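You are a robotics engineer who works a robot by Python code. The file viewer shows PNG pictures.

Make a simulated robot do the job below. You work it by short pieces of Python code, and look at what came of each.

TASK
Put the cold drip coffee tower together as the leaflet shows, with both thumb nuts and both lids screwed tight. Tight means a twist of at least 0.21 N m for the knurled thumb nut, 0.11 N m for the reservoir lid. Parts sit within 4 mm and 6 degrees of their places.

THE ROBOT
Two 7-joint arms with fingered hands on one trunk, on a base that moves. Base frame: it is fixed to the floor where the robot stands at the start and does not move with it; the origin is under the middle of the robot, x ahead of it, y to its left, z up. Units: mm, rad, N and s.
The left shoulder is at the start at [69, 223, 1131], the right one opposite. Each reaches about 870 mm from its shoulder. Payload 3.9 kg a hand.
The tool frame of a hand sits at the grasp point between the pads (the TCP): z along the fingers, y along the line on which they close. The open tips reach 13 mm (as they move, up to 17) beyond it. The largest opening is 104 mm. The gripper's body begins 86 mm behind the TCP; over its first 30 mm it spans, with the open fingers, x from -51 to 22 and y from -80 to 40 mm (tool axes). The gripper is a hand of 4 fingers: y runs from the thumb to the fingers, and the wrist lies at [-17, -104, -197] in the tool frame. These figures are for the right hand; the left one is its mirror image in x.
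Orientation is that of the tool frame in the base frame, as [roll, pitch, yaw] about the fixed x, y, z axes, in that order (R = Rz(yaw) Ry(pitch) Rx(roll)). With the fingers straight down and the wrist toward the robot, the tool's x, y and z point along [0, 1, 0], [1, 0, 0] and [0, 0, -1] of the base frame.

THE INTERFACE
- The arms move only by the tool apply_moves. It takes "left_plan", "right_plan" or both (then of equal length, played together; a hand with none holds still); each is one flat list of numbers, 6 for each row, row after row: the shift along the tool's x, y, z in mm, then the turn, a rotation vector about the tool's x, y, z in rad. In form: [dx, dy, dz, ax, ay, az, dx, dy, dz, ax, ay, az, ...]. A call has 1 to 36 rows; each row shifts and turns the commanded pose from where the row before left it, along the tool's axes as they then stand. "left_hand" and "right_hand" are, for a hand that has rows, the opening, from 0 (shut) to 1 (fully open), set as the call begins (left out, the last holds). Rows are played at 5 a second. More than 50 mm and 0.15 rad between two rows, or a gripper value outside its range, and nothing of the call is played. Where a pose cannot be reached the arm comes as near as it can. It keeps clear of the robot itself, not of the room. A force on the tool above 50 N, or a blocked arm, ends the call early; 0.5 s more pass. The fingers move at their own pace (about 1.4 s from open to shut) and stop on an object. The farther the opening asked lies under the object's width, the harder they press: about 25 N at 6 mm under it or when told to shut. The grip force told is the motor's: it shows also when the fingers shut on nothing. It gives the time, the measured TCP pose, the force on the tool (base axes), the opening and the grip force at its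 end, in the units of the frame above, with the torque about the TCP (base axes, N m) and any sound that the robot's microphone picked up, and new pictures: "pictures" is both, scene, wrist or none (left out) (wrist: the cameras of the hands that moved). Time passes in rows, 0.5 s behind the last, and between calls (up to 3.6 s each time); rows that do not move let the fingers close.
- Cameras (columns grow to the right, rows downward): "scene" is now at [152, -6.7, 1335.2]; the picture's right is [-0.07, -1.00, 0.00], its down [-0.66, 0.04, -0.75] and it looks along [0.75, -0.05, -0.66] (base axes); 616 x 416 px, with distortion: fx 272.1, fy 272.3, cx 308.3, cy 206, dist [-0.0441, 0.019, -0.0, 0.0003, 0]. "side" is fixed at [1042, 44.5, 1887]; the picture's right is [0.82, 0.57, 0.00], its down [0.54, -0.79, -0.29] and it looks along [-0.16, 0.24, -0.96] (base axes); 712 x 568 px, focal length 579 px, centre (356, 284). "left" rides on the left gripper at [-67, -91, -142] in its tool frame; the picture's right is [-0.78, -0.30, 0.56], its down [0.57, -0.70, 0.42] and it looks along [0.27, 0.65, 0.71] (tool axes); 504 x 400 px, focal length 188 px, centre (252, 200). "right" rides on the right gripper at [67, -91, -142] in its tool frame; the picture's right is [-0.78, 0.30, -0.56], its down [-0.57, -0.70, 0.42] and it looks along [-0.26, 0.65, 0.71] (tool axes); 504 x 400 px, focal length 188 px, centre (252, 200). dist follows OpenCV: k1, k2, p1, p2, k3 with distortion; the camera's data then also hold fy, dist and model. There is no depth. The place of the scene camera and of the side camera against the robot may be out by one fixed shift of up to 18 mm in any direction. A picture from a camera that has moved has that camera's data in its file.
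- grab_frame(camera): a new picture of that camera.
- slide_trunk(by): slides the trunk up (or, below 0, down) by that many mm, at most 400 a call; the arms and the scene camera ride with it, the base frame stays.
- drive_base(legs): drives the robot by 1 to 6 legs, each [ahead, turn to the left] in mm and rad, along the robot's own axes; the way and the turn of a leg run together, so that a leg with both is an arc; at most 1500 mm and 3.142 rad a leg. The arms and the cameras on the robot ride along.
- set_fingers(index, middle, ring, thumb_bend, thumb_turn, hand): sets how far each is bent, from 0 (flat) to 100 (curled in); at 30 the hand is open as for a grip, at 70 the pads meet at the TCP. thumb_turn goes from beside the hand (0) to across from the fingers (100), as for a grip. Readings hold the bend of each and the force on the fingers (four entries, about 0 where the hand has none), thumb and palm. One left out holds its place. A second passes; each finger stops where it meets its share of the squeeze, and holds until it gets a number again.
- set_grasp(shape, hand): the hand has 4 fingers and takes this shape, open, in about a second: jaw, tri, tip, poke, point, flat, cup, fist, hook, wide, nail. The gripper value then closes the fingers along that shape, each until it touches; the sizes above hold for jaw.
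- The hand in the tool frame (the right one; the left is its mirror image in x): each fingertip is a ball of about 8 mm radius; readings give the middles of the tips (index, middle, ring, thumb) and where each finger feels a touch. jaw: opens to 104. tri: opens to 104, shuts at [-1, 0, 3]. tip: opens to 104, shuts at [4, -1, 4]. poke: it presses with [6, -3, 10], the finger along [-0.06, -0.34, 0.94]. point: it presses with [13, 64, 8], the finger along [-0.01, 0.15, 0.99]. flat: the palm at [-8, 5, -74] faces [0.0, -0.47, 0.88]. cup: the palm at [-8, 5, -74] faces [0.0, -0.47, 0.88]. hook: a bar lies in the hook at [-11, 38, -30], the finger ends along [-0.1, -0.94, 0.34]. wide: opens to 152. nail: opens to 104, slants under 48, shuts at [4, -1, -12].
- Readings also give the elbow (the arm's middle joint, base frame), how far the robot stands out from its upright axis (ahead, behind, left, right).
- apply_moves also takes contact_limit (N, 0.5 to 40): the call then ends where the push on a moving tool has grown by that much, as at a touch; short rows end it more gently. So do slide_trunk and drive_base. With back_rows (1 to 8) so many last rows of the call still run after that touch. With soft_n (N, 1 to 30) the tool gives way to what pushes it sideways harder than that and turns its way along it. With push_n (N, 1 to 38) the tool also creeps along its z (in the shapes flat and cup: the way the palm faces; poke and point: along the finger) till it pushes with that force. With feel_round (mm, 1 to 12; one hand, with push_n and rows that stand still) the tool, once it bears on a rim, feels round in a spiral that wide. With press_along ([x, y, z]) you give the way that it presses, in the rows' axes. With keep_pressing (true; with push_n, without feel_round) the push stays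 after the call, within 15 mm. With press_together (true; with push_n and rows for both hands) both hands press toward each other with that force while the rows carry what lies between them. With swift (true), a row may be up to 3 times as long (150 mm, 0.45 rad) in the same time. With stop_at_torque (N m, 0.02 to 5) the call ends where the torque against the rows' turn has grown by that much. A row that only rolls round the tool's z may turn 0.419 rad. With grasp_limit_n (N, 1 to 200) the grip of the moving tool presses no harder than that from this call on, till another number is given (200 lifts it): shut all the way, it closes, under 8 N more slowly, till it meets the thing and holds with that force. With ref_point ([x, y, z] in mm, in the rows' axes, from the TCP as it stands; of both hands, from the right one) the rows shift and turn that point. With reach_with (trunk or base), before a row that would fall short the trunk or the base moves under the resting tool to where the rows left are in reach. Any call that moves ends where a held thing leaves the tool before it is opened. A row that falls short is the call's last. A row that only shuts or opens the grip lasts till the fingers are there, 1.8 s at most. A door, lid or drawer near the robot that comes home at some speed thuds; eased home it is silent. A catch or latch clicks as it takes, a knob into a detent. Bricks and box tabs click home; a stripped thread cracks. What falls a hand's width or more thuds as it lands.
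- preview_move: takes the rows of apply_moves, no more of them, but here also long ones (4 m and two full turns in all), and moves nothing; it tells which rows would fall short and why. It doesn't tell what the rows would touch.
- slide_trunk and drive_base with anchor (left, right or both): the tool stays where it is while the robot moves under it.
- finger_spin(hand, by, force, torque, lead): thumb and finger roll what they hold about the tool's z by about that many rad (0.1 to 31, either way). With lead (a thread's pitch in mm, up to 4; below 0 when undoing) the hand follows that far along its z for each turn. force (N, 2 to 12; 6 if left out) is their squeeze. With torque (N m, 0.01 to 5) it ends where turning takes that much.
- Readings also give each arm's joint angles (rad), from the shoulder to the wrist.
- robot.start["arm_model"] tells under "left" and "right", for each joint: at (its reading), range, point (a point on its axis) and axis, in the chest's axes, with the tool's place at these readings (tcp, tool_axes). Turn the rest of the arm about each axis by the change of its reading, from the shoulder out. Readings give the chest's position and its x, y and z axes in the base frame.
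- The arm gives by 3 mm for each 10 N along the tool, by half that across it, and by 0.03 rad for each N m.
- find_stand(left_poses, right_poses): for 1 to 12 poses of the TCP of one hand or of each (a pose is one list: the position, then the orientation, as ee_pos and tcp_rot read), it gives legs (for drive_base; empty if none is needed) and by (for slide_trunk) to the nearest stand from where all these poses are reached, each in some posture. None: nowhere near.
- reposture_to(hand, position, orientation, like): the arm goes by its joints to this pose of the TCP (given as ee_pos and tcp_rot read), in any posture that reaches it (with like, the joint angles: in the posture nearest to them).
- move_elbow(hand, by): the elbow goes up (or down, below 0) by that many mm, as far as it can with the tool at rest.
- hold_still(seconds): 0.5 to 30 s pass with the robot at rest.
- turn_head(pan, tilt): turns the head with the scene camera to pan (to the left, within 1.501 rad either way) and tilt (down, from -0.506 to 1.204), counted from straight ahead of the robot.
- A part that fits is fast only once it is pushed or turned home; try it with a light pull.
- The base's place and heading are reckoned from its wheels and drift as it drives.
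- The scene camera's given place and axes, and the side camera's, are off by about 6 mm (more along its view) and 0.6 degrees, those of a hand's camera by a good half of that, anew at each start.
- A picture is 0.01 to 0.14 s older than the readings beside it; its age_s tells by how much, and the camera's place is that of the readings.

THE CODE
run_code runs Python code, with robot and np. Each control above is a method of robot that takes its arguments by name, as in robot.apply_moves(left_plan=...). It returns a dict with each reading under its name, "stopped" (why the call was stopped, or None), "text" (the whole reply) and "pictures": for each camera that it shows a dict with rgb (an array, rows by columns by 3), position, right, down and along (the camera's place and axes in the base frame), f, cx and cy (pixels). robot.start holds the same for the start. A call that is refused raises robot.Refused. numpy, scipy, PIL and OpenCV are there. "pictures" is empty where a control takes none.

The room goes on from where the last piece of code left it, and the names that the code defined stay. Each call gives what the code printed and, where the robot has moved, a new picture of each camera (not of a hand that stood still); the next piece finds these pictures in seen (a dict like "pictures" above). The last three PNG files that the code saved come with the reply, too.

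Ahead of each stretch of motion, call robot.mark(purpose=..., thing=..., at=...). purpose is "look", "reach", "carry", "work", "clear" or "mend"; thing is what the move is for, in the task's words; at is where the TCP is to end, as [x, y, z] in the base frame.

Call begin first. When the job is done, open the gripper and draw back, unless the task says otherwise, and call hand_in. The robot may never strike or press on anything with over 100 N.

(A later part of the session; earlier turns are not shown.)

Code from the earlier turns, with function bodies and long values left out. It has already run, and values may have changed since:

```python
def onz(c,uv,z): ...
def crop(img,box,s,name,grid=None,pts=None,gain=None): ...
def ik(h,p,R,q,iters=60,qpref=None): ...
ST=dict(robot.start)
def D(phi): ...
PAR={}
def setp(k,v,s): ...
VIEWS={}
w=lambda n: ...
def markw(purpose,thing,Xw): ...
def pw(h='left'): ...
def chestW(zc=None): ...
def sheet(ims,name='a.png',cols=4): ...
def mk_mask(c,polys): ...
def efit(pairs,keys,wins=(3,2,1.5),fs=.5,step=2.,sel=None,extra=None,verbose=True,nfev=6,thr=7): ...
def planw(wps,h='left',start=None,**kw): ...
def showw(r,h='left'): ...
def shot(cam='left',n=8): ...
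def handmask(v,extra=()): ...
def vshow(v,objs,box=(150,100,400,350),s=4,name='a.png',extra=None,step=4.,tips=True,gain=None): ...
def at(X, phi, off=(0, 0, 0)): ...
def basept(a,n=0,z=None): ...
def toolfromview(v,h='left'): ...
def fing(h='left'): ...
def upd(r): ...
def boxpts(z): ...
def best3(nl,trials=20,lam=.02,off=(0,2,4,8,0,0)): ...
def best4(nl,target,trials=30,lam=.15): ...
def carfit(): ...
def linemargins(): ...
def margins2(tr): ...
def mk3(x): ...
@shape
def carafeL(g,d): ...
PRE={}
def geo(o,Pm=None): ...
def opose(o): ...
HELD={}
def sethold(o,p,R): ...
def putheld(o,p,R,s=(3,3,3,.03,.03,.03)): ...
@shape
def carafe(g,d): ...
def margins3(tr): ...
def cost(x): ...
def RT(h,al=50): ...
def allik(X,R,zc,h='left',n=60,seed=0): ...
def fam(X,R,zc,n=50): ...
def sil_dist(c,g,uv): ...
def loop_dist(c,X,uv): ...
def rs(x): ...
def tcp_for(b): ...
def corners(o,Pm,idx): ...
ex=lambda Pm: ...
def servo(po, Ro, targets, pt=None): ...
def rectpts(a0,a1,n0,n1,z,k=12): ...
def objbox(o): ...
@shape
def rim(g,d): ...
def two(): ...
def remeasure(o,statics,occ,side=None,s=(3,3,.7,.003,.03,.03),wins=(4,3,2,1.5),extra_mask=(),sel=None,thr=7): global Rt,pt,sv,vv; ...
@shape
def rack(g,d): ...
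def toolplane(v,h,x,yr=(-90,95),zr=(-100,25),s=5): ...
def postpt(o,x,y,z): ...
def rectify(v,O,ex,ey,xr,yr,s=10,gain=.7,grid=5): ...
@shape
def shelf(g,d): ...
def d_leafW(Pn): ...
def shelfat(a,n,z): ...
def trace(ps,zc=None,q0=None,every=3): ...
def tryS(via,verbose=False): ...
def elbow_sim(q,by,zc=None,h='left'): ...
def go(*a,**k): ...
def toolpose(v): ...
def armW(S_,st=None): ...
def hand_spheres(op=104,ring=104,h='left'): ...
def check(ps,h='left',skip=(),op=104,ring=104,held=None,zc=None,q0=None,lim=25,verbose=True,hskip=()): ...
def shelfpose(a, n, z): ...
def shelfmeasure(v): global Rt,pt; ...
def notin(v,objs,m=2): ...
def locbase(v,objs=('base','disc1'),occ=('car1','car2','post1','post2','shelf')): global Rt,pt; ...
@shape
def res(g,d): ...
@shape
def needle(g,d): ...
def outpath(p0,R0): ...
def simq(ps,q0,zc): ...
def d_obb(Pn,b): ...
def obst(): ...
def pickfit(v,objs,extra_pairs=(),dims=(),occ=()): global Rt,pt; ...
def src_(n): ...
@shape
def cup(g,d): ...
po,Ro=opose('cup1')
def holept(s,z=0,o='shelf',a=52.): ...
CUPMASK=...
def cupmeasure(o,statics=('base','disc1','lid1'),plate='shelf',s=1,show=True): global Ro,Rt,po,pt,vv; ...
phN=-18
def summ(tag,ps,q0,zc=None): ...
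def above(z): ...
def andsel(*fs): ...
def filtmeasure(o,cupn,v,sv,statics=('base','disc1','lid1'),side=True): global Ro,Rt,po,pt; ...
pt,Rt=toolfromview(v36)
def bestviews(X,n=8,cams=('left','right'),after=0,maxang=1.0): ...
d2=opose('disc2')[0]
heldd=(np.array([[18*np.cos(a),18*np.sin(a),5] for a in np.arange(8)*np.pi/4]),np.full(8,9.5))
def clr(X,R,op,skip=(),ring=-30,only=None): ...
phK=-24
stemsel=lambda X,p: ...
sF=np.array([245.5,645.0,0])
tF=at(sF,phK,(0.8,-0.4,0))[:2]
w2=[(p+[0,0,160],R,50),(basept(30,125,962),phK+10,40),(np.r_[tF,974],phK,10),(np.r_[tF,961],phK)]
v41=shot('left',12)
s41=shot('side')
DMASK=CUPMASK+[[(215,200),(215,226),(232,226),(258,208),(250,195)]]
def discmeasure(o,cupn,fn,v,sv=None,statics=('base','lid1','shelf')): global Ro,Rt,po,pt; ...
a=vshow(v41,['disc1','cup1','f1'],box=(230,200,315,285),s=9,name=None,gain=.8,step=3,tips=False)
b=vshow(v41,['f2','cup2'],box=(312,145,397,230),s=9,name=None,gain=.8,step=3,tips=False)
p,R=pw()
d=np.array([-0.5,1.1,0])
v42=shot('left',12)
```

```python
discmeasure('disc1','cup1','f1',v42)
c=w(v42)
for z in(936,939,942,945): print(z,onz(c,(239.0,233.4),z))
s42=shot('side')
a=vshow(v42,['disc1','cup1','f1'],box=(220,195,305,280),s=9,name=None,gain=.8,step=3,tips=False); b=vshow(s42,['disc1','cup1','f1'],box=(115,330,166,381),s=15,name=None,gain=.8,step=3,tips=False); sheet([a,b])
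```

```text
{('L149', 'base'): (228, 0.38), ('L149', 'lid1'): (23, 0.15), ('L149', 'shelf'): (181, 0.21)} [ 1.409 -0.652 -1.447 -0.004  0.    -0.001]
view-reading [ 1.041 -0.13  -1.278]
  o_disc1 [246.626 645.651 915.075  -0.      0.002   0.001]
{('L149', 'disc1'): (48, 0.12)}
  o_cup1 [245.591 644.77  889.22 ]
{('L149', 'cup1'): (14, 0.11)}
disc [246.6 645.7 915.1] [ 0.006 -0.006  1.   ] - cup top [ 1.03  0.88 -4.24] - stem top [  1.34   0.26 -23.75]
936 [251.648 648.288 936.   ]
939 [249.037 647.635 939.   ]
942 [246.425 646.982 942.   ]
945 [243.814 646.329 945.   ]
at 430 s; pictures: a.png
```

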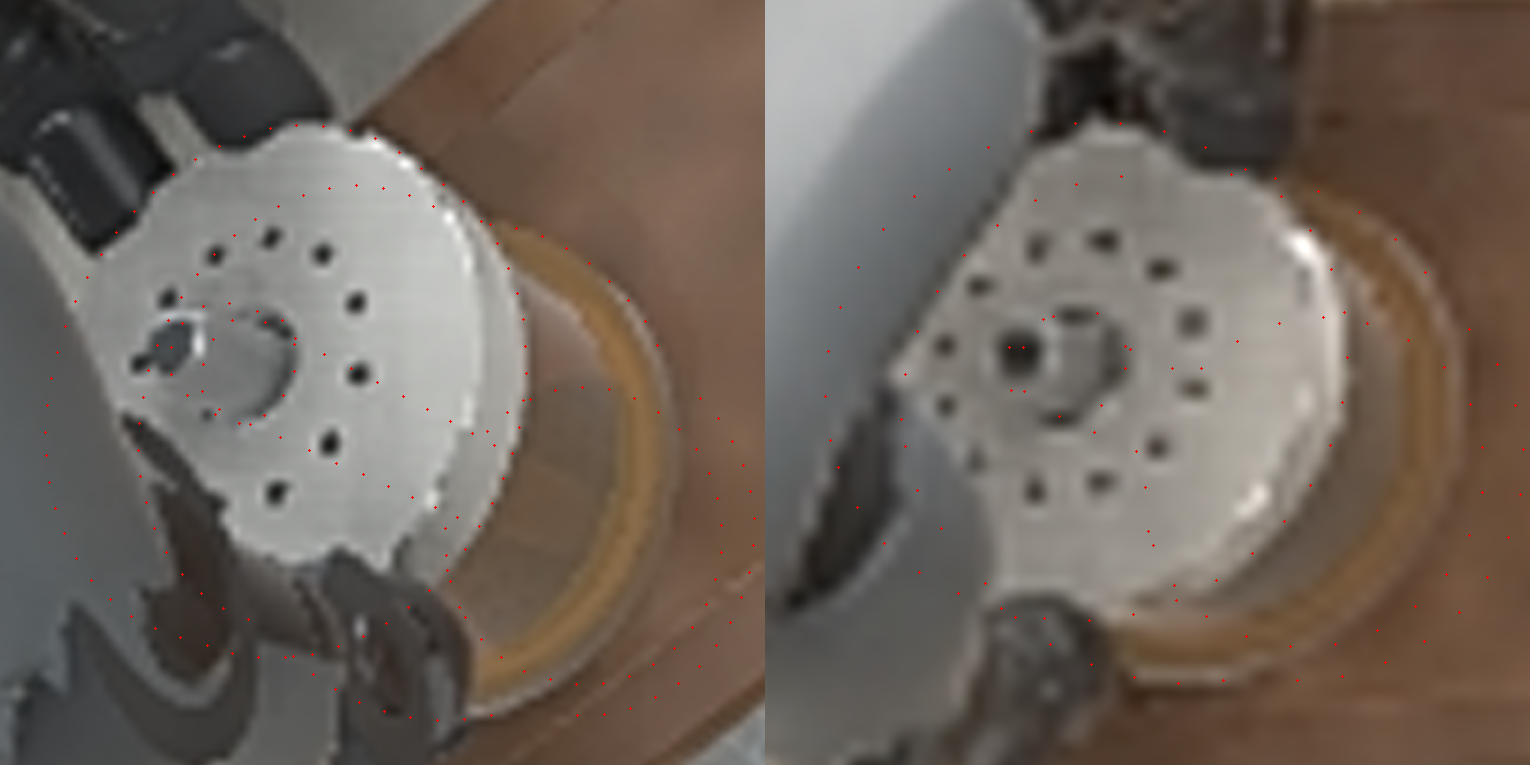

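```python
p,R=pw(); PRE.pop('disc1',None); setp('o_disc1',np.r_[opose('cup1')[0][:2]+[.4,.4],914.5],[1,1,.5]); setp('d_filt',[19.3,4.,4.89,89.],[.4,.5,.3,1]); PAR['o_f1'][2]=PAR['o_f2'][2]=852.5
setp('o_cup2',[217.8,542.6,889.1],[1,1,.2]); setp('o_f2',PAR['o_f2'],[1.5,1.5,.3])
print(efit([(v42,'f2'),(v42,'cup2')],['o_f2','o_cup2'],wins=(1.2,1.0),fs=.4,sel={'f2':above(905),'cup2':above(888)},thr=4))
vshow(v42,['f2','cup2'],box=(305,130,395,220),s=9,name='a.png',gain=.8,step=3,tips=False)
for ph in(-90,-60,60):
    gD=at(d2+[0,0,14],ph,(0.3,-0.8,0))
    w1=[(p+[0,0,35],R,15),(basept(35,110,962),phK,40),(basept(-170,135,900),-24+(ph+24)*.3,60),([110,150,850],-24+(ph+24)*.7,80),(gD+[0,0,80],ph,40),(gD+[0,0,38],ph)]
    rows,ps=planw(w1,v=42,w=0.12); q=summ('reach %d'%ph,ps,ST['left_joint angles']); check(ps,op=66,ring=-30,skip=('cup1','f1','disc1','table'),lim=30); trace(ps,every=3)
    print(robot.preview_move(left_plan=rows)['text'].split('\n')[0])
```

```text
o_f2 [218.894 543.727 852.528]
  o_cup2 [218.823 542.357 889.38 ]
{('L149', 'f2'): (28, 0.22), ('L149', 'cup2'): (79, 0.2)}
reach -90 24 bad 0 maxstep 0.14 q [-0.12  0.39 -1.45  1.44  0.17 -0.42 -0.36] minq6 0.02 maxq4 1.97
rows 24 ikfail [] q [-0.12  0.39 -1.45  1.44  0.17 -0.42 -0.36] min|q6| 0.02 elbow [  -5.  317. 1180.] near {('hand', 'post2'): (12, 0), ('hand', 'post2_stud'): (18, 0), ('hand', 'disc2'): (29, 23)}
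0 [245. 644. 953.] -24 [-0.18  1.49 -0.99  1.15  0.23  0.68  0.86] [   6.  523. 1408.] 
3 [135. 643. 958.] -25 [-0.55  1.57 -0.84  1.29  0.46  0.77  0.56] [ -33.  521. 1442.] 
6 [ 85. 540. 924.] -36 [-0.76  1.54 -0.74  1.57  0.49  0.63  0.21] [ -58.  516. 1449.] 
9 [ 62. 428. 894.] -47 [-0.81  1.43 -0.73  1.78  0.41  0.41 -0.02] [ -84.  505. 1429.] 
12 [ 82. 310. 875.] -57 [-0.68  1.28 -0.84  1.93  0.27  0.11 -0.1 ] [ -92.  493. 1384.] 
15 [101. 193. 857.] -67 [-0.46  1.07 -1.06  1.97  0.17 -0.17 -0.16] [ -76.  469. 1315.] 
18 [ 98.  75. 837.] -78 [-0.28  0.8  -1.26  1.87  0.12 -0.39 -0.25] [ -50.  419. 1244.] 
21 [ 80. -40. 810.] -89 [-0.15  0.47 -1.43  1.62  0.13 -0.51 -0.33] [ -15.  340. 1189.] 
23 [ 79. -47. 774.] -90 [-0.12  0.39 -1.45  1.44  0.17 -0.42 -0.36] [  -5.  317. 1180.] 
every row is in reach
reach -60 24 bad 0 maxstep 0.14 q [-0.7   0.05 -0.87  1.37 -0.13 -0.28 -0.55] minq6 0.01 maxq4 2.0
rows 24 ikfail [] q [-0.7   0.05 -0.87  1.37 -0.13 -0.28 -0.55] min|q6| 0.01 elbow [-142.  203. 1223.] near {('hand', 'post2'): (12, 0), ('hand', 'post2_stud'): (18, 0), ('hand', 'top'): (28, 23), ('hand', 'disc2'): (29, 23)}
0 [245. 644. 953.] -24 [-0.18  1.49 -0.99  1.15  0.23  0.68  0.86] [   6.  523. 1408.] 
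3 [135. 643. 958.] -25 [-0.56  1.57 -0.83  1.29  0.47  0.76  0.56] [ -34.  521. 1443.] 
6 [ 85. 540. 924.] -31 [-0.81  1.53 -0.68  1.61  0.59  0.58  0.19] [ -64.  514. 1451.] 
9 [ 62. 428. 894.] -37 [-0.92  1.36 -0.59  1.83  0.58  0.34 -0.1 ] [-108.  495. 1428.] 
12 [ 82. 310. 875.] -42 [-0.9   1.08 -0.59  1.98  0.47  0.01 -0.28] [-150.  455. 1374.] 
15 [101. 193. 857.] -47 [-0.83  0.75 -0.68  1.99  0.28 -0.26 -0.39] [-174.  387. 1306.] 
18 [ 98.  75. 837.] -53 [-0.79  0.43 -0.81  1.85  0.06 -0.38 -0.48] [-178.  304. 1260.] 
21 [ 81. -40. 810.] -60 [-0.78  0.11 -0.89  1.56 -0.14 -0.37 -0.54] [-164.  215. 1237.] 
23 [ 80. -47. 774.] -60 [-0.7   0.05 -0.87  1.37 -0.13 -0.28 -0.55] [-142.  203. 1223.] 
every row is in reach
reach 60 24 bad 17 maxstep 0.94 q [-0.64 -0.37 -0.75  1.01  1.68  1.23 -0.9 ] minq6 0.01 maxq4 2.07
rows 24 ikfail [7, 8, 9, 10, 11, 12, 13, 14, 15, 16, 17, 18, 21, 22, 23] q [-0.62 -0.37 -0.76  1.01  1.7   1.24 -0.89] min|q6| 0.01 elbow [ -80.   98. 1225.] near {('hand', 'post2'): (12, 0), ('hand', 'post2_stud'): (18, 0), ('hand', 'top'): (27, 23), ('hand', 'disc2'): (29, 23)}
0 [245. 644. 953.] -24 [-0.18  1.49 -0.99  1.15  0.23  0.68  0.86] [   6.  523. 1408.] 
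3 [135. 644. 958.] -22 [-0.59  1.57 -0.81  1.32  0.51  0.73  0.56] [ -35.  521. 1445.] 
6 [ 86. 541. 924.] -9 [-1.05  1.41 -0.36  1.77  0.99  0.37  0.01] [-106.  498. 1453.] 
9 [ 62. 428. 894.] 5 [-1.12  0.48  0.03  2.01  0.96 -0.24 -0.55] [-234.  315. 1341.] FAIL
12 [ 82. 311. 875.] 18 [-1.12 -0.25 -0.03  2.07  0.52 -0.38 -0.66] [-188.  116. 1296.] FAIL
15 [101. 194. 857.] 30 [-1.12 -0.37 -0.27  1.84 -0.35 -0.02 -0.1 ] [-165.   82. 1297.] FAIL
18 [ 99.  76. 837.] 44 [-1.12 -0.19 -0.6   1.8   1.68  0.71 -1.53] [-192.  116. 1300.] FAIL
21 [ 81. -39. 810.] 59 [-0.87 -0.37 -0.76  1.27  1.56  1.15 -1.04] [-125.   86. 1259.] FAIL
23 [ 80. -46. 774.] 60 [-0.62 -0.37 -0.76  1.01  1.7   1.24 -0.89] [ -80.   98. 1225.] FAIL
left hand would fall short: row 23, 24 (row 23: the arm would meet the robot's body; short by 12.0 mm and 0.0 rad; no clear posture reaches the last pose from here; it does with the base -100.0 mm ahead and 0.0 to the left and the trunk moved by -150.0; it does with the tool turned by [0.122, -0.227, 0.0] rad about the base axes; with reach_with the robot looks for a place from which the rows are in reach)
at 430 s; pictures: scene, side, a.png
```

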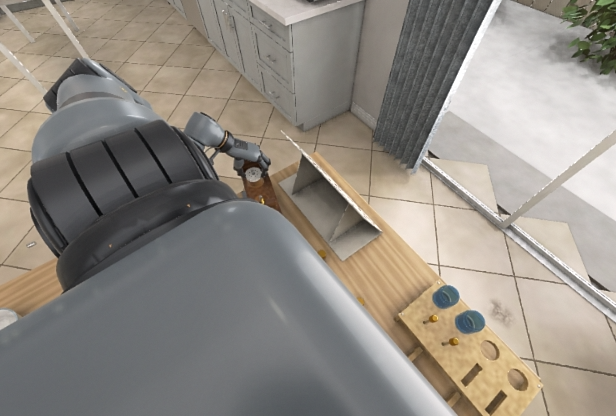

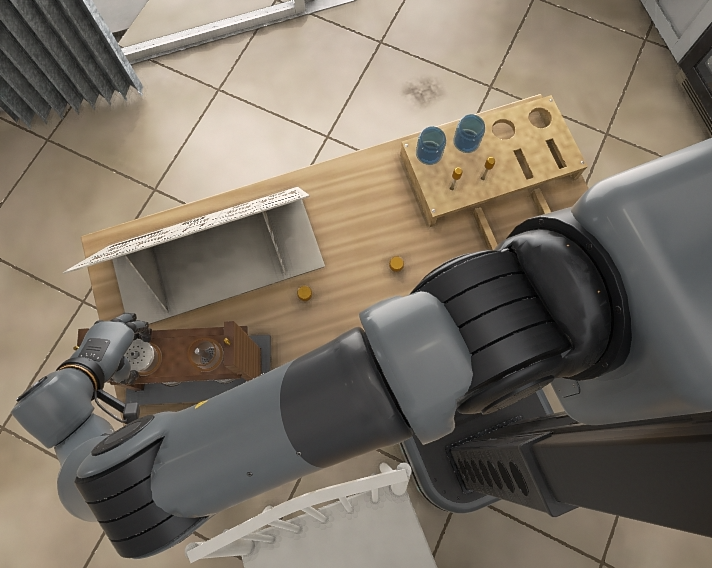

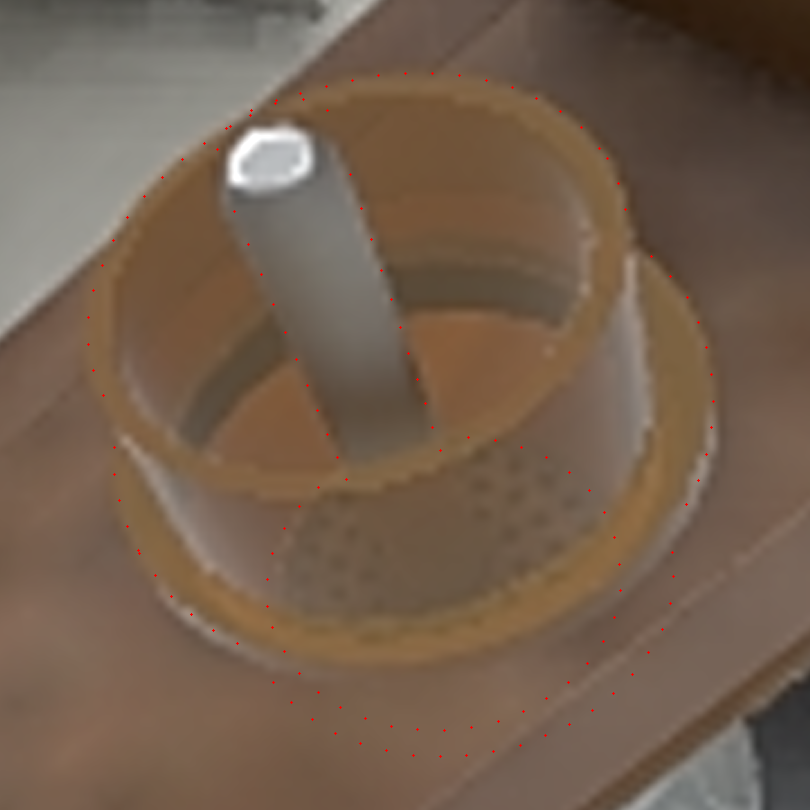

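```python
ph=-85
gD=at(d2+[0,0,14],ph,(0.8,-0.4,0))
w1=[(p+[0,0,35],R,15),(basept(35,110,962),phK,40),(basept(-170,135,905),-24+(ph+24)*.3,60),([110,150,850],-24+(ph+24)*.7,80),(gD+[0,0,80],ph,40),(gD+[0,0,38],ph)]
q=go(w1,v=42,w_=0.12,chk=dict(op=66,ring=-30,skip=('cup1','f1','disc1','table'),lim=30),dry=True)
tN=at([218.9,543.4,0],phN,(0.8,-0.4,0))[:2]
w2=[(gD+[0,0,70],ph,30),([110,150,860],-65,80),(basept(-170,135,925),-38,60),(basept(-52,110,968),phN-6,40),(np.r_[tN,974],phN-4,10),(np.r_[tN,962],phN-4)]
rows,ps=planw(w2,v=30,w=0.11,start=(gD,D(ph))); q=ik('left',chestW()[1].T@(gD-chestW()[0]),chestW()[1].T@D(ph),q)[0]; summ('   carry',ps,q); check(ps,op=50,ring=-30,q0=q,held=heldd,skip=('disc2','table'),lim=30)
markw('clear','disc',p+[0,0,35])
r=upd(robot.apply_moves(left_plan=[0.]*12,left_hand=0.60)); showw(r)
markw('reach','disc',gD)
r=go(w1,v=42,w_=0.12); fing()
v43=shot('left',12); s43=shot('side'); handmask(v43)
vshow(v43,['disc2'],box=(210,170,350,310),s=7,name='a.png',gain=.8,step=2.5);
```

```text
rows 24 ikfail [] q [-0.24  0.35 -1.32  1.44  0.12 -0.42 -0.41] min|q6| 0.01 elbow [ -39.  304. 1183.] near {('hand', 'post2'): (12, 0), ('hand', 'post2_stud'): (18, 0), ('hand', 'disc2'): (29, 23)}
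   carry 30 bad 0 maxstep 0.15 q [-0.68  1.6  -0.54  1.72  0.58  0.33  0.48] minq6 0.02 maxq4 2.03
rows 30 ikfail [] q [-0.68  1.6  -0.54  1.72  0.58  0.33  0.48] min|q6| 0.02 elbow [ -34.  522. 1460.] near {('hand', 'top'): (29, 0), ('hand', 'post1'): (26, 24), ('hand', 'f2'): (14, 29), ('held', 'f2'): (6, 29), ('held', 'post1'): (27, 28), ('held', 'cup2'): (28, 29)}
t 430.9 l p [245.5 644.1 930.1] phi -24.3 tilt [-0.4  0.1] F [0.3 0.2 0.3] T [-0.02  0.01  0.  ] w 63.0 gf 0.1 elb [  12.  517. 1383.] q [-0.12  1.4  -1.04  1.04  0.21  0.71  0.86] zc 1457.3
t 436.0 l p [ 80.7 -46.4 773.7] phi -85.0 tilt [ 0. -0.] F [-0.1 -0.6 -0.3] T [-0.02 -0.   -0.01] w 63.3 gf 0.1 elb [ -39.  304. 1184.] q [-0.24  0.36 -1.33  1.44  0.12 -0.41 -0.4 ] zc 1457.5
  tips [[-10.2, 39.4, 3.8], [11.2, 38.7, 4.8], [29.8, -6.7, -53.8], [0.7, -39.8, 3.1]] touch None ff [0.0, 0.0, 0.1, 0.0, 0.0, 0.1] bend [46.0, 46.0, 95.0, 45.0, 100.0]
at 436 s; pictures: scene, left, side, a.png
```

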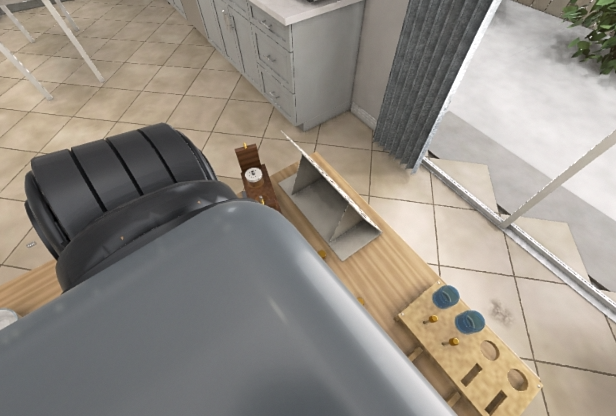

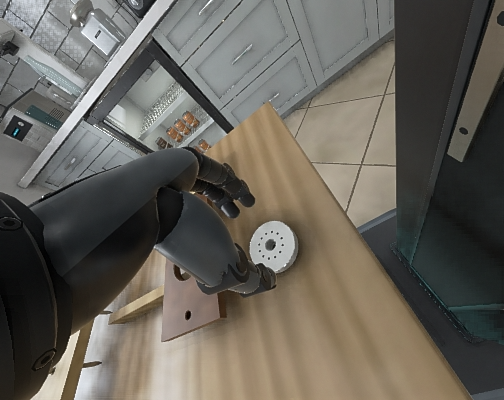

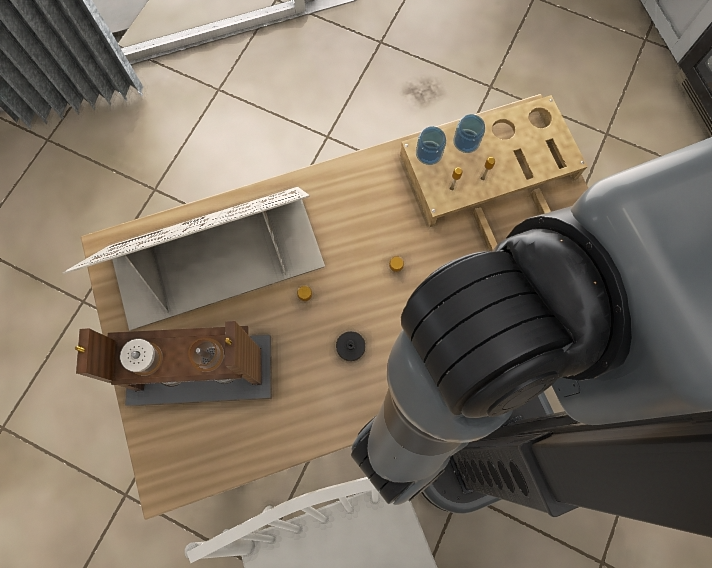

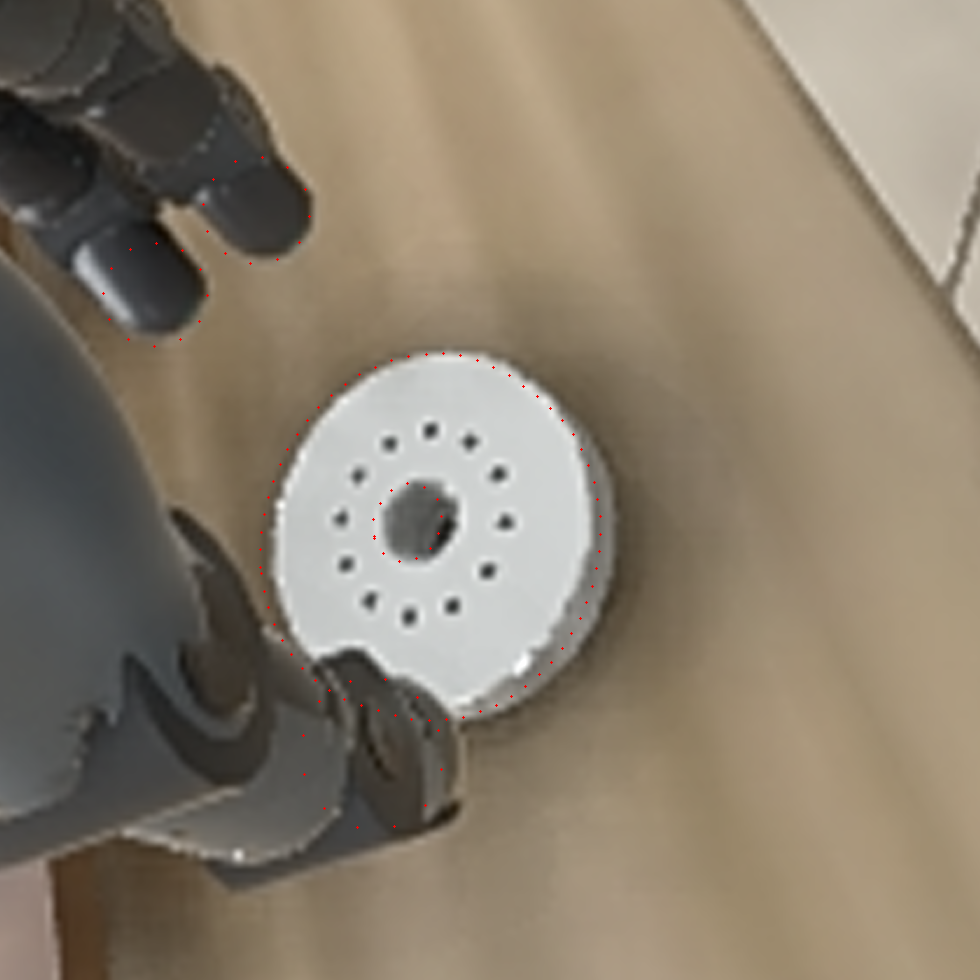

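```python
setp('o_disc2',PAR['o_disc2'],[3,3,.01]); print(efit([(v43,'disc2')],['o_disc2'],wins=(3,2,1.5,1.2),fs=.4)); d2=opose('disc2')[0]
gD=at(d2+[0,0,14],ph,(1.4,0.2,0))
r=go([(gD+[0,0,18],ph,5),(gD,ph)],v=9)
r=upd(robot.apply_moves(left_plan=[0.]*12,left_hand=0.39,grasp_limit_n=8)); showw(r); fing()
v44=shot('left',12); handmask(v44); mk_mask(VIEWS[v44],DMASK); setp('o_disc2',PAR['o_disc2'],[2,2,.01])
print(efit([(v44,'disc2')],['o_disc2'],wins=(2.5,1.5,1.2),fs=.4)); sethold('disc2',*pw()); print(HELD['disc2'][0])
vshow(v44,['disc2'],box=(200,170,340,310),s=7,name='a.png',gain=.8,step=2.5);
p,R=pw(); tN=at([218.6,543.4,0],phN-4,(1.0,0,0))[:2]
w2=[(p+[0,0,70],ph,30),([110,150,860],-65,80),(basept(-170,138,925),-38,60),(basept(-52,112,968),phN-6,40),(np.r_[tN,976],phN-4,10),(np.r_[tN,963],phN-4)]
q=go(w2,v=30,w_=0.11,chk=dict(op=50,ring=-30,held=heldd,skip=('disc2','table'),lim=30),dry=True)
```

```text
o_disc2 [ 77.674 -45.157  -0.002]
{('L151', 'disc2'): (73, 0.13)}
t 437.5 l p [ 76.1 -45.3 734. ] phi -84.9 tilt [-0.1  0.1] F [ 0.5 -0.6  0. ] T [-0.01  0.04  0.01] w 63.3 gf 0.2 elb [ -24.  284. 1176.] q [-0.2   0.27 -1.34  1.23  0.16 -0.3  -0.43] zc 1458.2
t 439.0 l p [ 76.2 -45.5 734.5] phi -84.9 tilt [-0.1  0.1] F [-0.4  0.   1.2] T [-0.01  0.    0.  ] w 45.1 gf 8.3 elb [ -25.  285. 1178.] q [-0.2   0.28 -1.34  1.23  0.16 -0.3  -0.43] zc 1458.2
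  tips [[-9.9, 29.2, 4.0], [11.6, 30.6, 4.1], [29.7, -7.5, -60.3], [0.1, -32.0, 2.2]] touch [[-9.5, 23.9, 4.2], [10.3, 24.6, 4.4], None, [1.9, -26.0, 2.6]] ff [3.2, 5.0, 0.1, 0.0, 7.7, 0.1] bend [53.0, 52.0, 99.0, 52.0, 100.0]
  o_disc2 [ 78.637 -46.02   -0.002]
{('L153', 'disc2'): (47, 0.17)}
[ 2.418  0.786 12.458]
rows 30 ikfail [] q [-0.69  1.6  -0.54  1.72  0.58  0.33  0.48] min|q6| 0.01 elbow [ -34.  521. 1461.] near {('hand', 'post1'): (27, 24), ('hand', 'f2'): (15, 29), ('held', 'f2'): (7, 29), ('held', 'post1'): (27, 27), ('held', 'cup2'): (29, 29)}
at 439 s; pictures: scene, left, side, a.png
```

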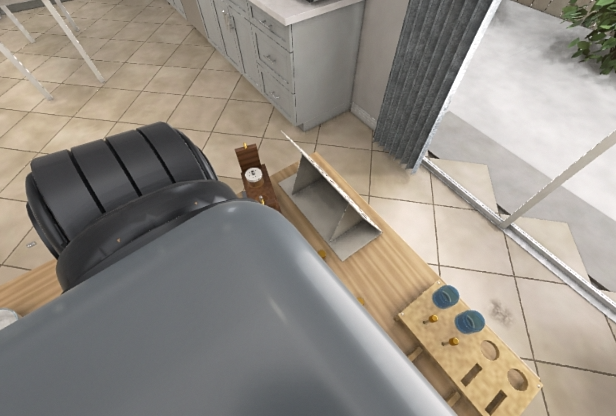

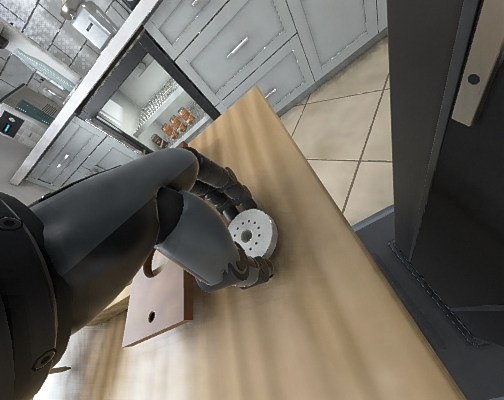

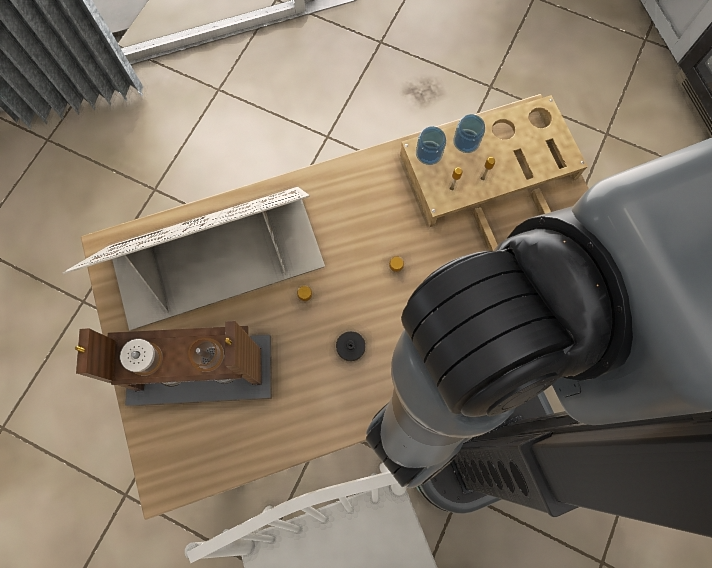

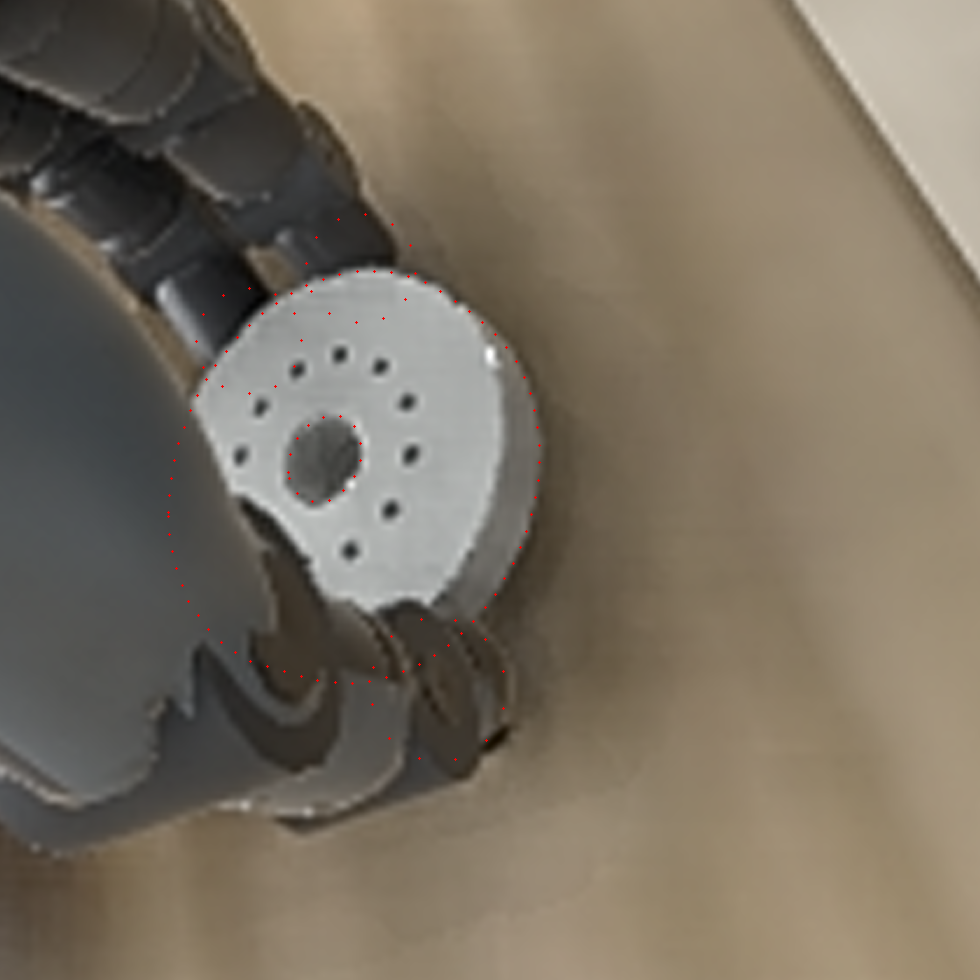

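```python
HELD['disc2']=(np.array([1.9,0.3,11.8]),HELD['disc2'][1])
markw('carry','disc',np.r_[tN,927])
w2[-1]=(np.r_[tN,961],phN-4)
r=go(w2,v=30,w_=0.11); fing()
v45=shot('left',12); s45=shot('side'); handmask(v45)
discmeasure('disc2','cup2','f2',v45)
a=vshow(v45,['disc2','cup2','f2'],box=(225,200,310,285),s=9,name=None,gain=.8,step=3,tips=False); b=vshow(s45,['disc2','cup2'],box=(175,325,226,376),s=15,name=None,gain=.8,step=3,tips=False); sheet([a,b])
```

```text
t 445.5 l p [216.3 541.9 963. ] phi -22.0 tilt [0.3 0.1] F [-0.4 -0.3 -0.4] T [ 0.02 -0.03 -0.02] w 45.3 gf 8.0 elb [ -37.  516. 1458.] q [-0.72  1.6  -0.51  1.72  0.58  0.34  0.47] zc 1454.6
  tips [[-9.9, 29.2, 4.0], [11.6, 30.6, 4.1], [30.4, -4.5, -64.1], [0.1, -32.0, 2.2]] touch [[-8.1, 25.0, 4.1], [10.1, 24.9, 3.6], None, [1.2, -26.0, 2.9]] ff [2.9, 4.6, 0.1, 0.1, 7.2, 0.0] bend [53.0, 52.0, 100.0, 53.0, 100.0]
{('L154', 'base'): (204, 0.32), ('L154', 'lid1'): (67, 0.11), ('L154', 'shelf'): (108, 0.24)} [ 0.487 -0.798  0.256 -0.001  0.002 -0.001]
view-reading [ 1.777  0.213 -1.511]
  o_disc2 [218.368 543.95  949.652   0.      0.     -0.002]
{('L154', 'disc2'): (49, 0.12)}
  o_cup2 [217.627 542.31  889.397]
{('L154', 'cup2'): (23, 0.19)}
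disc [218.4 544.  949.7] [-0.01   0.001  1.   ] - cup top [ 0.74  1.64 30.16] - stem top [-0.53  0.22  9.62]
at 446 s; pictures: scene, left, side, a.png
```

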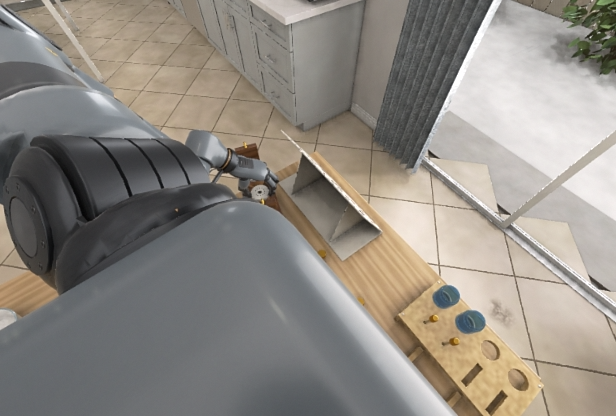

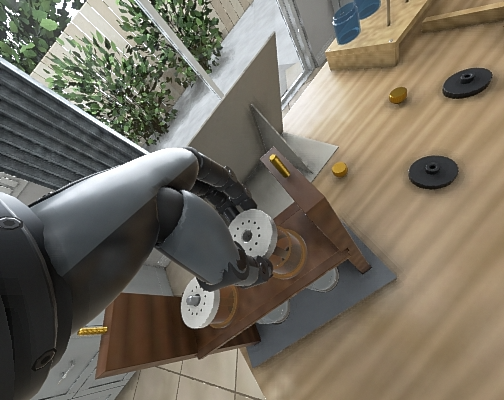

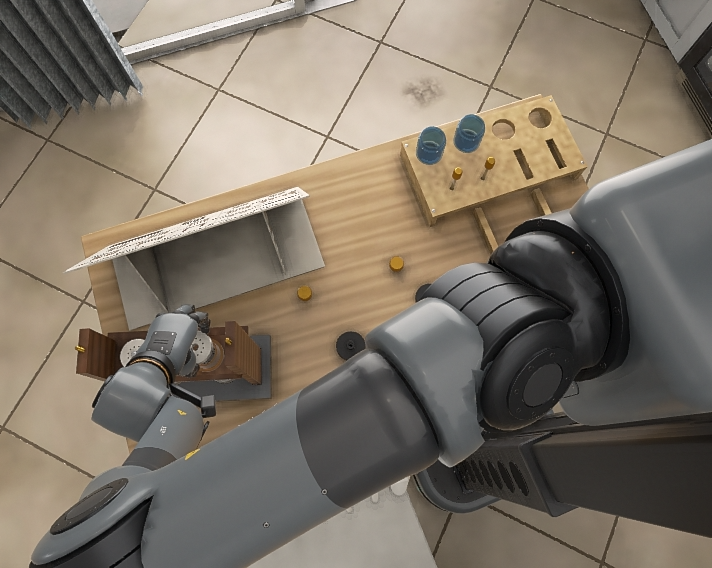

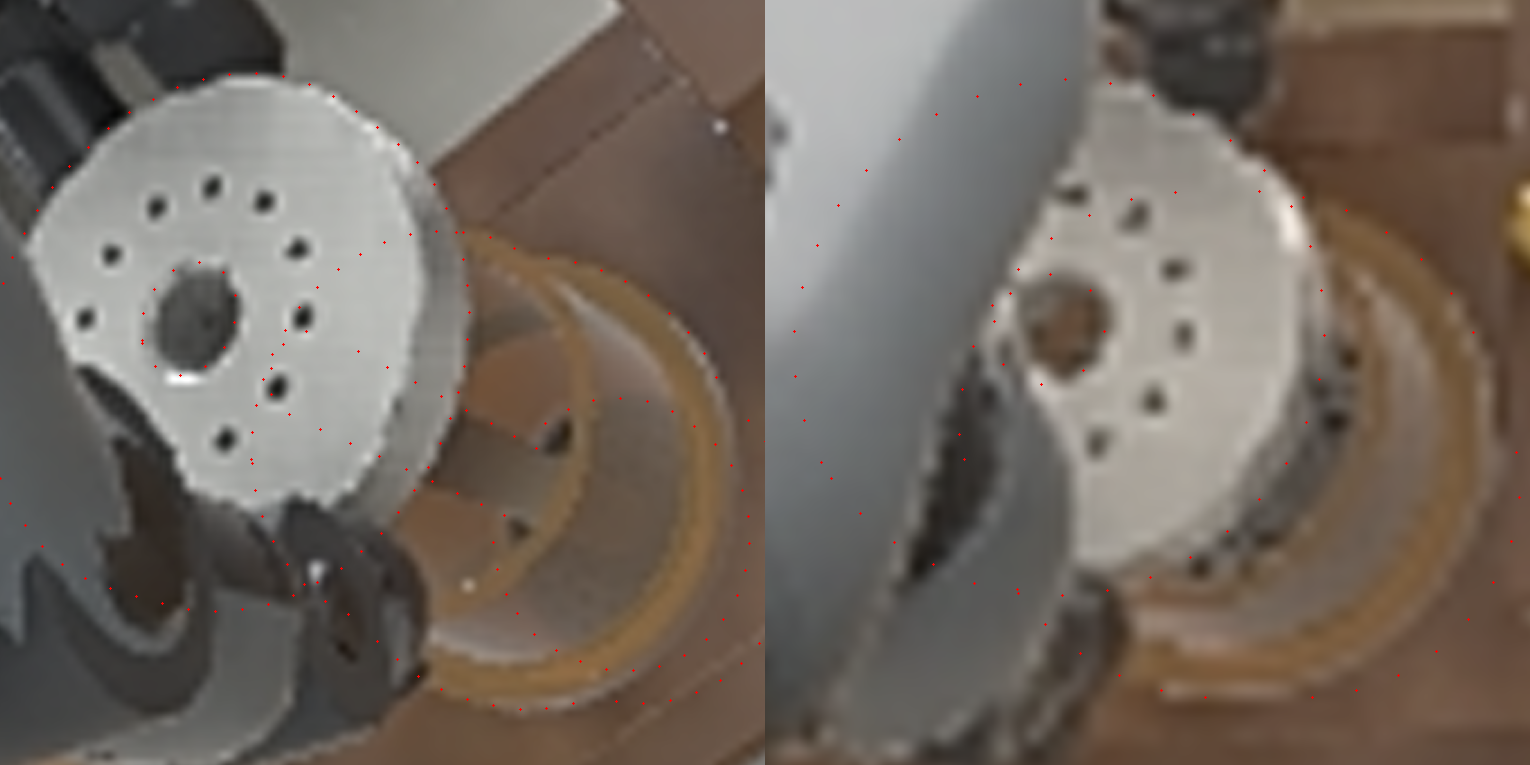

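```python
p,R=pw(); d=np.array([-0.4,-0.6,0])
r=go([(p+d+[0,0,-3],R,1),(p+d+[0,0,-39],R)],v=3.5,contact_limit=2.5,chk=dict(op=50,ring=-30,skip=('disc2','f2'),lim=20)); fing()
v46=shot('left',12); handmask(v46); crop(VIEWS[v46],(210,190,320,300),8,'a.png',gain=.8);
```

```text
rows 13 ikfail [] q [-0.54  1.49 -0.68  1.61  0.5   0.34  0.49] min|q6| 0.33 elbow [ -38.  518. 1421.] near {('hand', 'cup2'): (-4, 12)}
t 448.4 l p [216.7 541.7 929. ] phi -22.0 tilt [0.4 0.2] F [ 0.6 -0.1  1.2] T [ 0.03  0.01 -0.01] w 45.3 gf 7.8 elb [ -37.  516. 1426.] q [-0.56  1.5  -0.66  1.62  0.51  0.35  0.49] zc 1454.5
   > stopped in row 12 (left hand): the force on the tool changed by as much as was asked; the commanded pose now lies on the row's line, as far along as the tool got
  tips [[-9.9, 29.2, 4.0], [11.6, 30.6, 4.1], [30.4, -4.5, -64.1], [0.1, -32.0, 2.2]] touch [[-8.1, 23.7, 3.8], [10.1, 25.4, 3.7], None, [0.9, -25.5, 2.8]] ff [3.1, 4.7, 0.1, 0.1, 7.4, 0.0] bend [53.0, 52.0, 100.0, 53.0, 100.0]
at 449 s; pictures: scene, left, side, a.png
```

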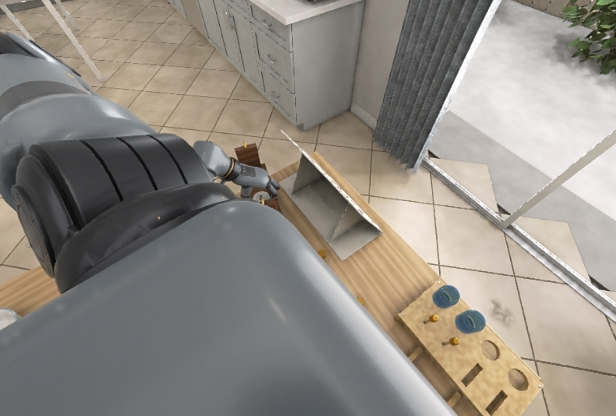

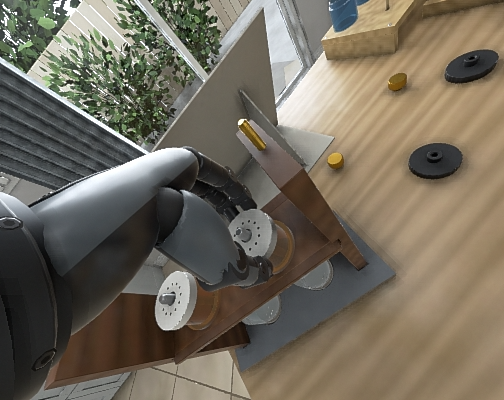

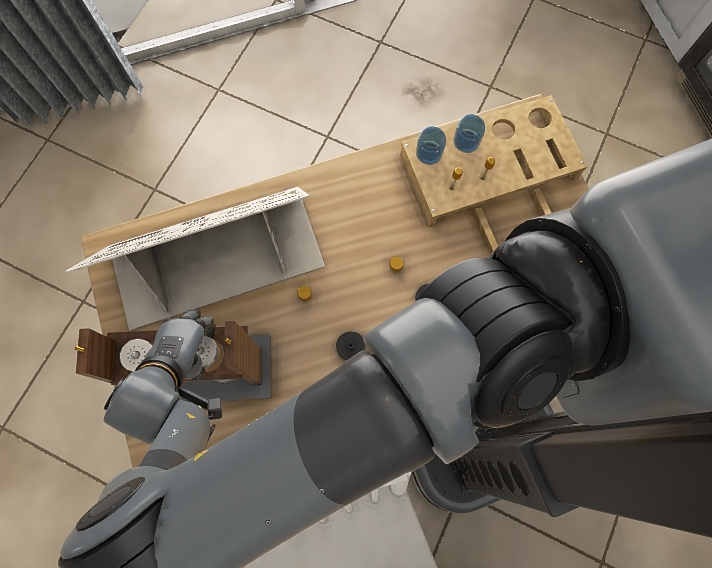

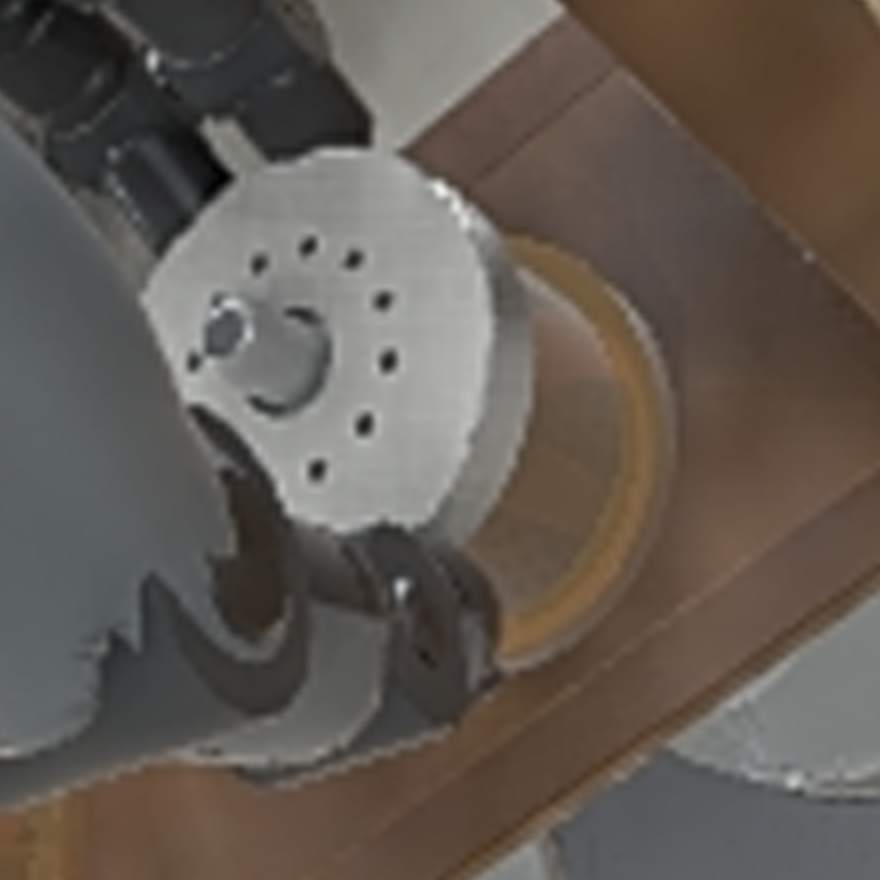

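```python
p,R=pw(); PRE.pop('disc2',None); setp('o_disc2',[218.2,543.0,914.5],[1,1,.5])
tp=PAR['o_top'].copy(); phT=np.degrees(tp[3])-180; phP=np.degrees(PAR['o_base'][3])-180; print(phT,phP)
gT=at([tp[0],tp[1],tp[2]-4.5+3.5],phT,(1,-3.7,0))
heldt=(np.array([[x+1,y-3.7,3.5] for x in(-36,-18,0,18,36) for y in np.linspace(-122,122,15)]),np.full(75,6.))
w1=[(p+[0,0,35],R,15),(basept(-50,112,962),-26,40),(basept(-170,138,915),-40,60),([150,150,860],-66,80),(gT+[0,0,90],phT,40),(gT+[0,0,40],phT)]
rows,ps=planw(w1,v=42,w=0.12); q=summ('reach',ps,ST['left_joint angles']); check(ps,op=79,ring=-30,skip=('cup2','f2','disc2','table'),lim=30)
print(robot.preview_move(left_plan=rows)['text'].split('\n')[0])
rows,ps=planw([(gT,phT)],v=10,start=ps[-1]); q=summ('down',ps,q)
pT=at(basept(0,0,1001),phP,(1,-3.7,0))
for zc1 in(None,1400,1340):
    w2=[(gT+[0,0,70],phT,30),([265,120,900],-94,80),([270,320,1045],-100,70),(pT+[0,0,48],phP,15),(pT,phP)]
    q_=q if zc1 is None else ik('left',chestW(zc1)[1].T@(gT-chestW(zc1)[0]),chestW()[1].T@D(phT),q)[0]
    rows,ps=planw(w2,v=28,w=0.11,start=(gT,D(phT))); summ('   carry',ps,q_,zc1); check(ps,op=50,ring=-30,q0=q_,zc=zc1,held=heldt,skip=('top','table'),lim=30)
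    if zc1 is None: trace(ps,q0=q_)
```

```text
-89.72172380652395 -105.80860482570681
reach 24 bad 0 maxstep 0.17 q [ 0.16  0.16 -1.47  1.3   0.39 -0.53 -0.32] minq6 0.04 maxq4 2.01
rows 24 ikfail [] q [ 0.16  0.16 -1.47  1.3   0.39 -0.53 -0.32] min|q6| 0.04 elbow [  82.  256. 1169.] near {('hand', 'post1'): (22, 3), ('hand', 'top'): (28, 23)}
every row is in reach
down 6 bad 0 maxstep 0.05 q [ 0.18  0.07 -1.51  1.07  0.48 -0.39 -0.38] minq6 0.39 maxq4 1.27
   carry 34 bad 0 maxstep 0.15 q [ 0.49  1.58 -1.29  1.27  2.45 -1.28 -2.5 ] minq6 0.45 maxq4 2.23
rows 34 ikfail [] q [ 0.49  1.58 -1.29  1.27  2.45 -1.28 -2.5 ] min|q6| 0.45 elbow [  86.  525. 1447.] near {('held', 'post1_stud'): (-1, 32), ('hand', 'post1_stud'): (29, 28), ('held', 'post2_stud'): (-1, 32), ('held', 'post1'): (-2, 33), ('held', 'post2'): (-2, 33)}
0 [ 183. -127.  771.] -90 [ 0.17  0.1  -1.49  1.16  0.44 -0.45 -0.35] [  86.  240. 1169.] 
3 [194. -95. 835.] -90 [ 0.18  0.32 -1.45  1.55  0.41 -0.63 -0.31] [  88.  303. 1176.] 
6 [218. -21. 858.] -92 [ 0.25  0.57 -1.44  1.77  0.58 -0.62 -0.39] [ 107.  371. 1206.] 
9 [243.  54. 880.] -93 [ 0.35  0.82 -1.44  1.92  0.8  -0.57 -0.51] [ 125.  428. 1253.] 
12 [261. 128. 911.] -94 [ 0.47  1.06 -1.46  2.05  1.09 -0.51 -0.71] [ 137.  473. 1315.] 
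15 [267. 197. 956.] -96 [ 0.57  1.31 -1.45  2.17  1.46 -0.51 -1.01] [ 128.  505. 1384.] 
18 [ 269.  263. 1004.] -98 [ 0.6   1.55 -1.36  2.23  1.85 -0.62 -1.36] [ 102.  522. 1446.] 
21 [ 266.  336. 1039.] -100 [ 0.6   1.73 -1.27  2.17  2.17 -0.77 -1.69] [  75.  524. 1491.] 
24 [ 255.  417. 1046.] -102 [ 0.57  1.8  -1.26  1.99  2.35 -0.93 -1.99] [  62.  523. 1507.] 
27 [ 243.  498. 1048.] -104 [ 0.54  1.8  -1.27  1.75  2.44 -1.1  -2.23] [  61.  524. 1505.] 
30 [ 230.  579. 1049.] -106 [ 0.52  1.73 -1.28  1.45  2.47 -1.29 -2.43] [  69.  525. 1487.] 
33 [ 229.  590. 1001.] -106 [ 0.49  1.58 -1.29  1.27  2.45 -1.28 -2.5 ] [  86.  525. 1447.] 
   carry 34 bad 0 maxstep 0.15 q [ 0.42  1.73 -1.15  1.42  2.45 -1.33 -2.44] minq6 0.61 maxq4 2.36
rows 34 ikfail [] q [ 0.42  1.73 -1.15  1.42  2.45 -1.33 -2.44] min|q6| 0.61 elbow [  64.  526. 1430.] near {('held', 'post1_stud'): (-1, 32), ('hand', 'post1_stud'): (29, 28), ('held', 'post2_stud'): (-1, 32), ('held', 'post1'): (-2, 33), ('held', 'post2'): (-2, 33)}
   carry 34 bad 0 maxstep 0.17 q [ 0.3   1.87 -0.97  1.52  2.5  -1.4  -2.4 ] minq6 0.74 maxq4 2.47
rows 34 ikfail [] q [ 0.3   1.87 -0.97  1.52  2.5  -1.4  -2.4 ] min|q6| 0.74 elbow [  47.  520. 1408.] near {('held', 'post1_stud'): (-1, 32), ('hand', 'post1_stud'): (29, 28), ('held', 'post2_stud'): (-1, 32), ('held', 'post1'): (-2, 33), ('held', 'post2'): (-2, 33)}
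at 449 s; pictures: scene, side
```

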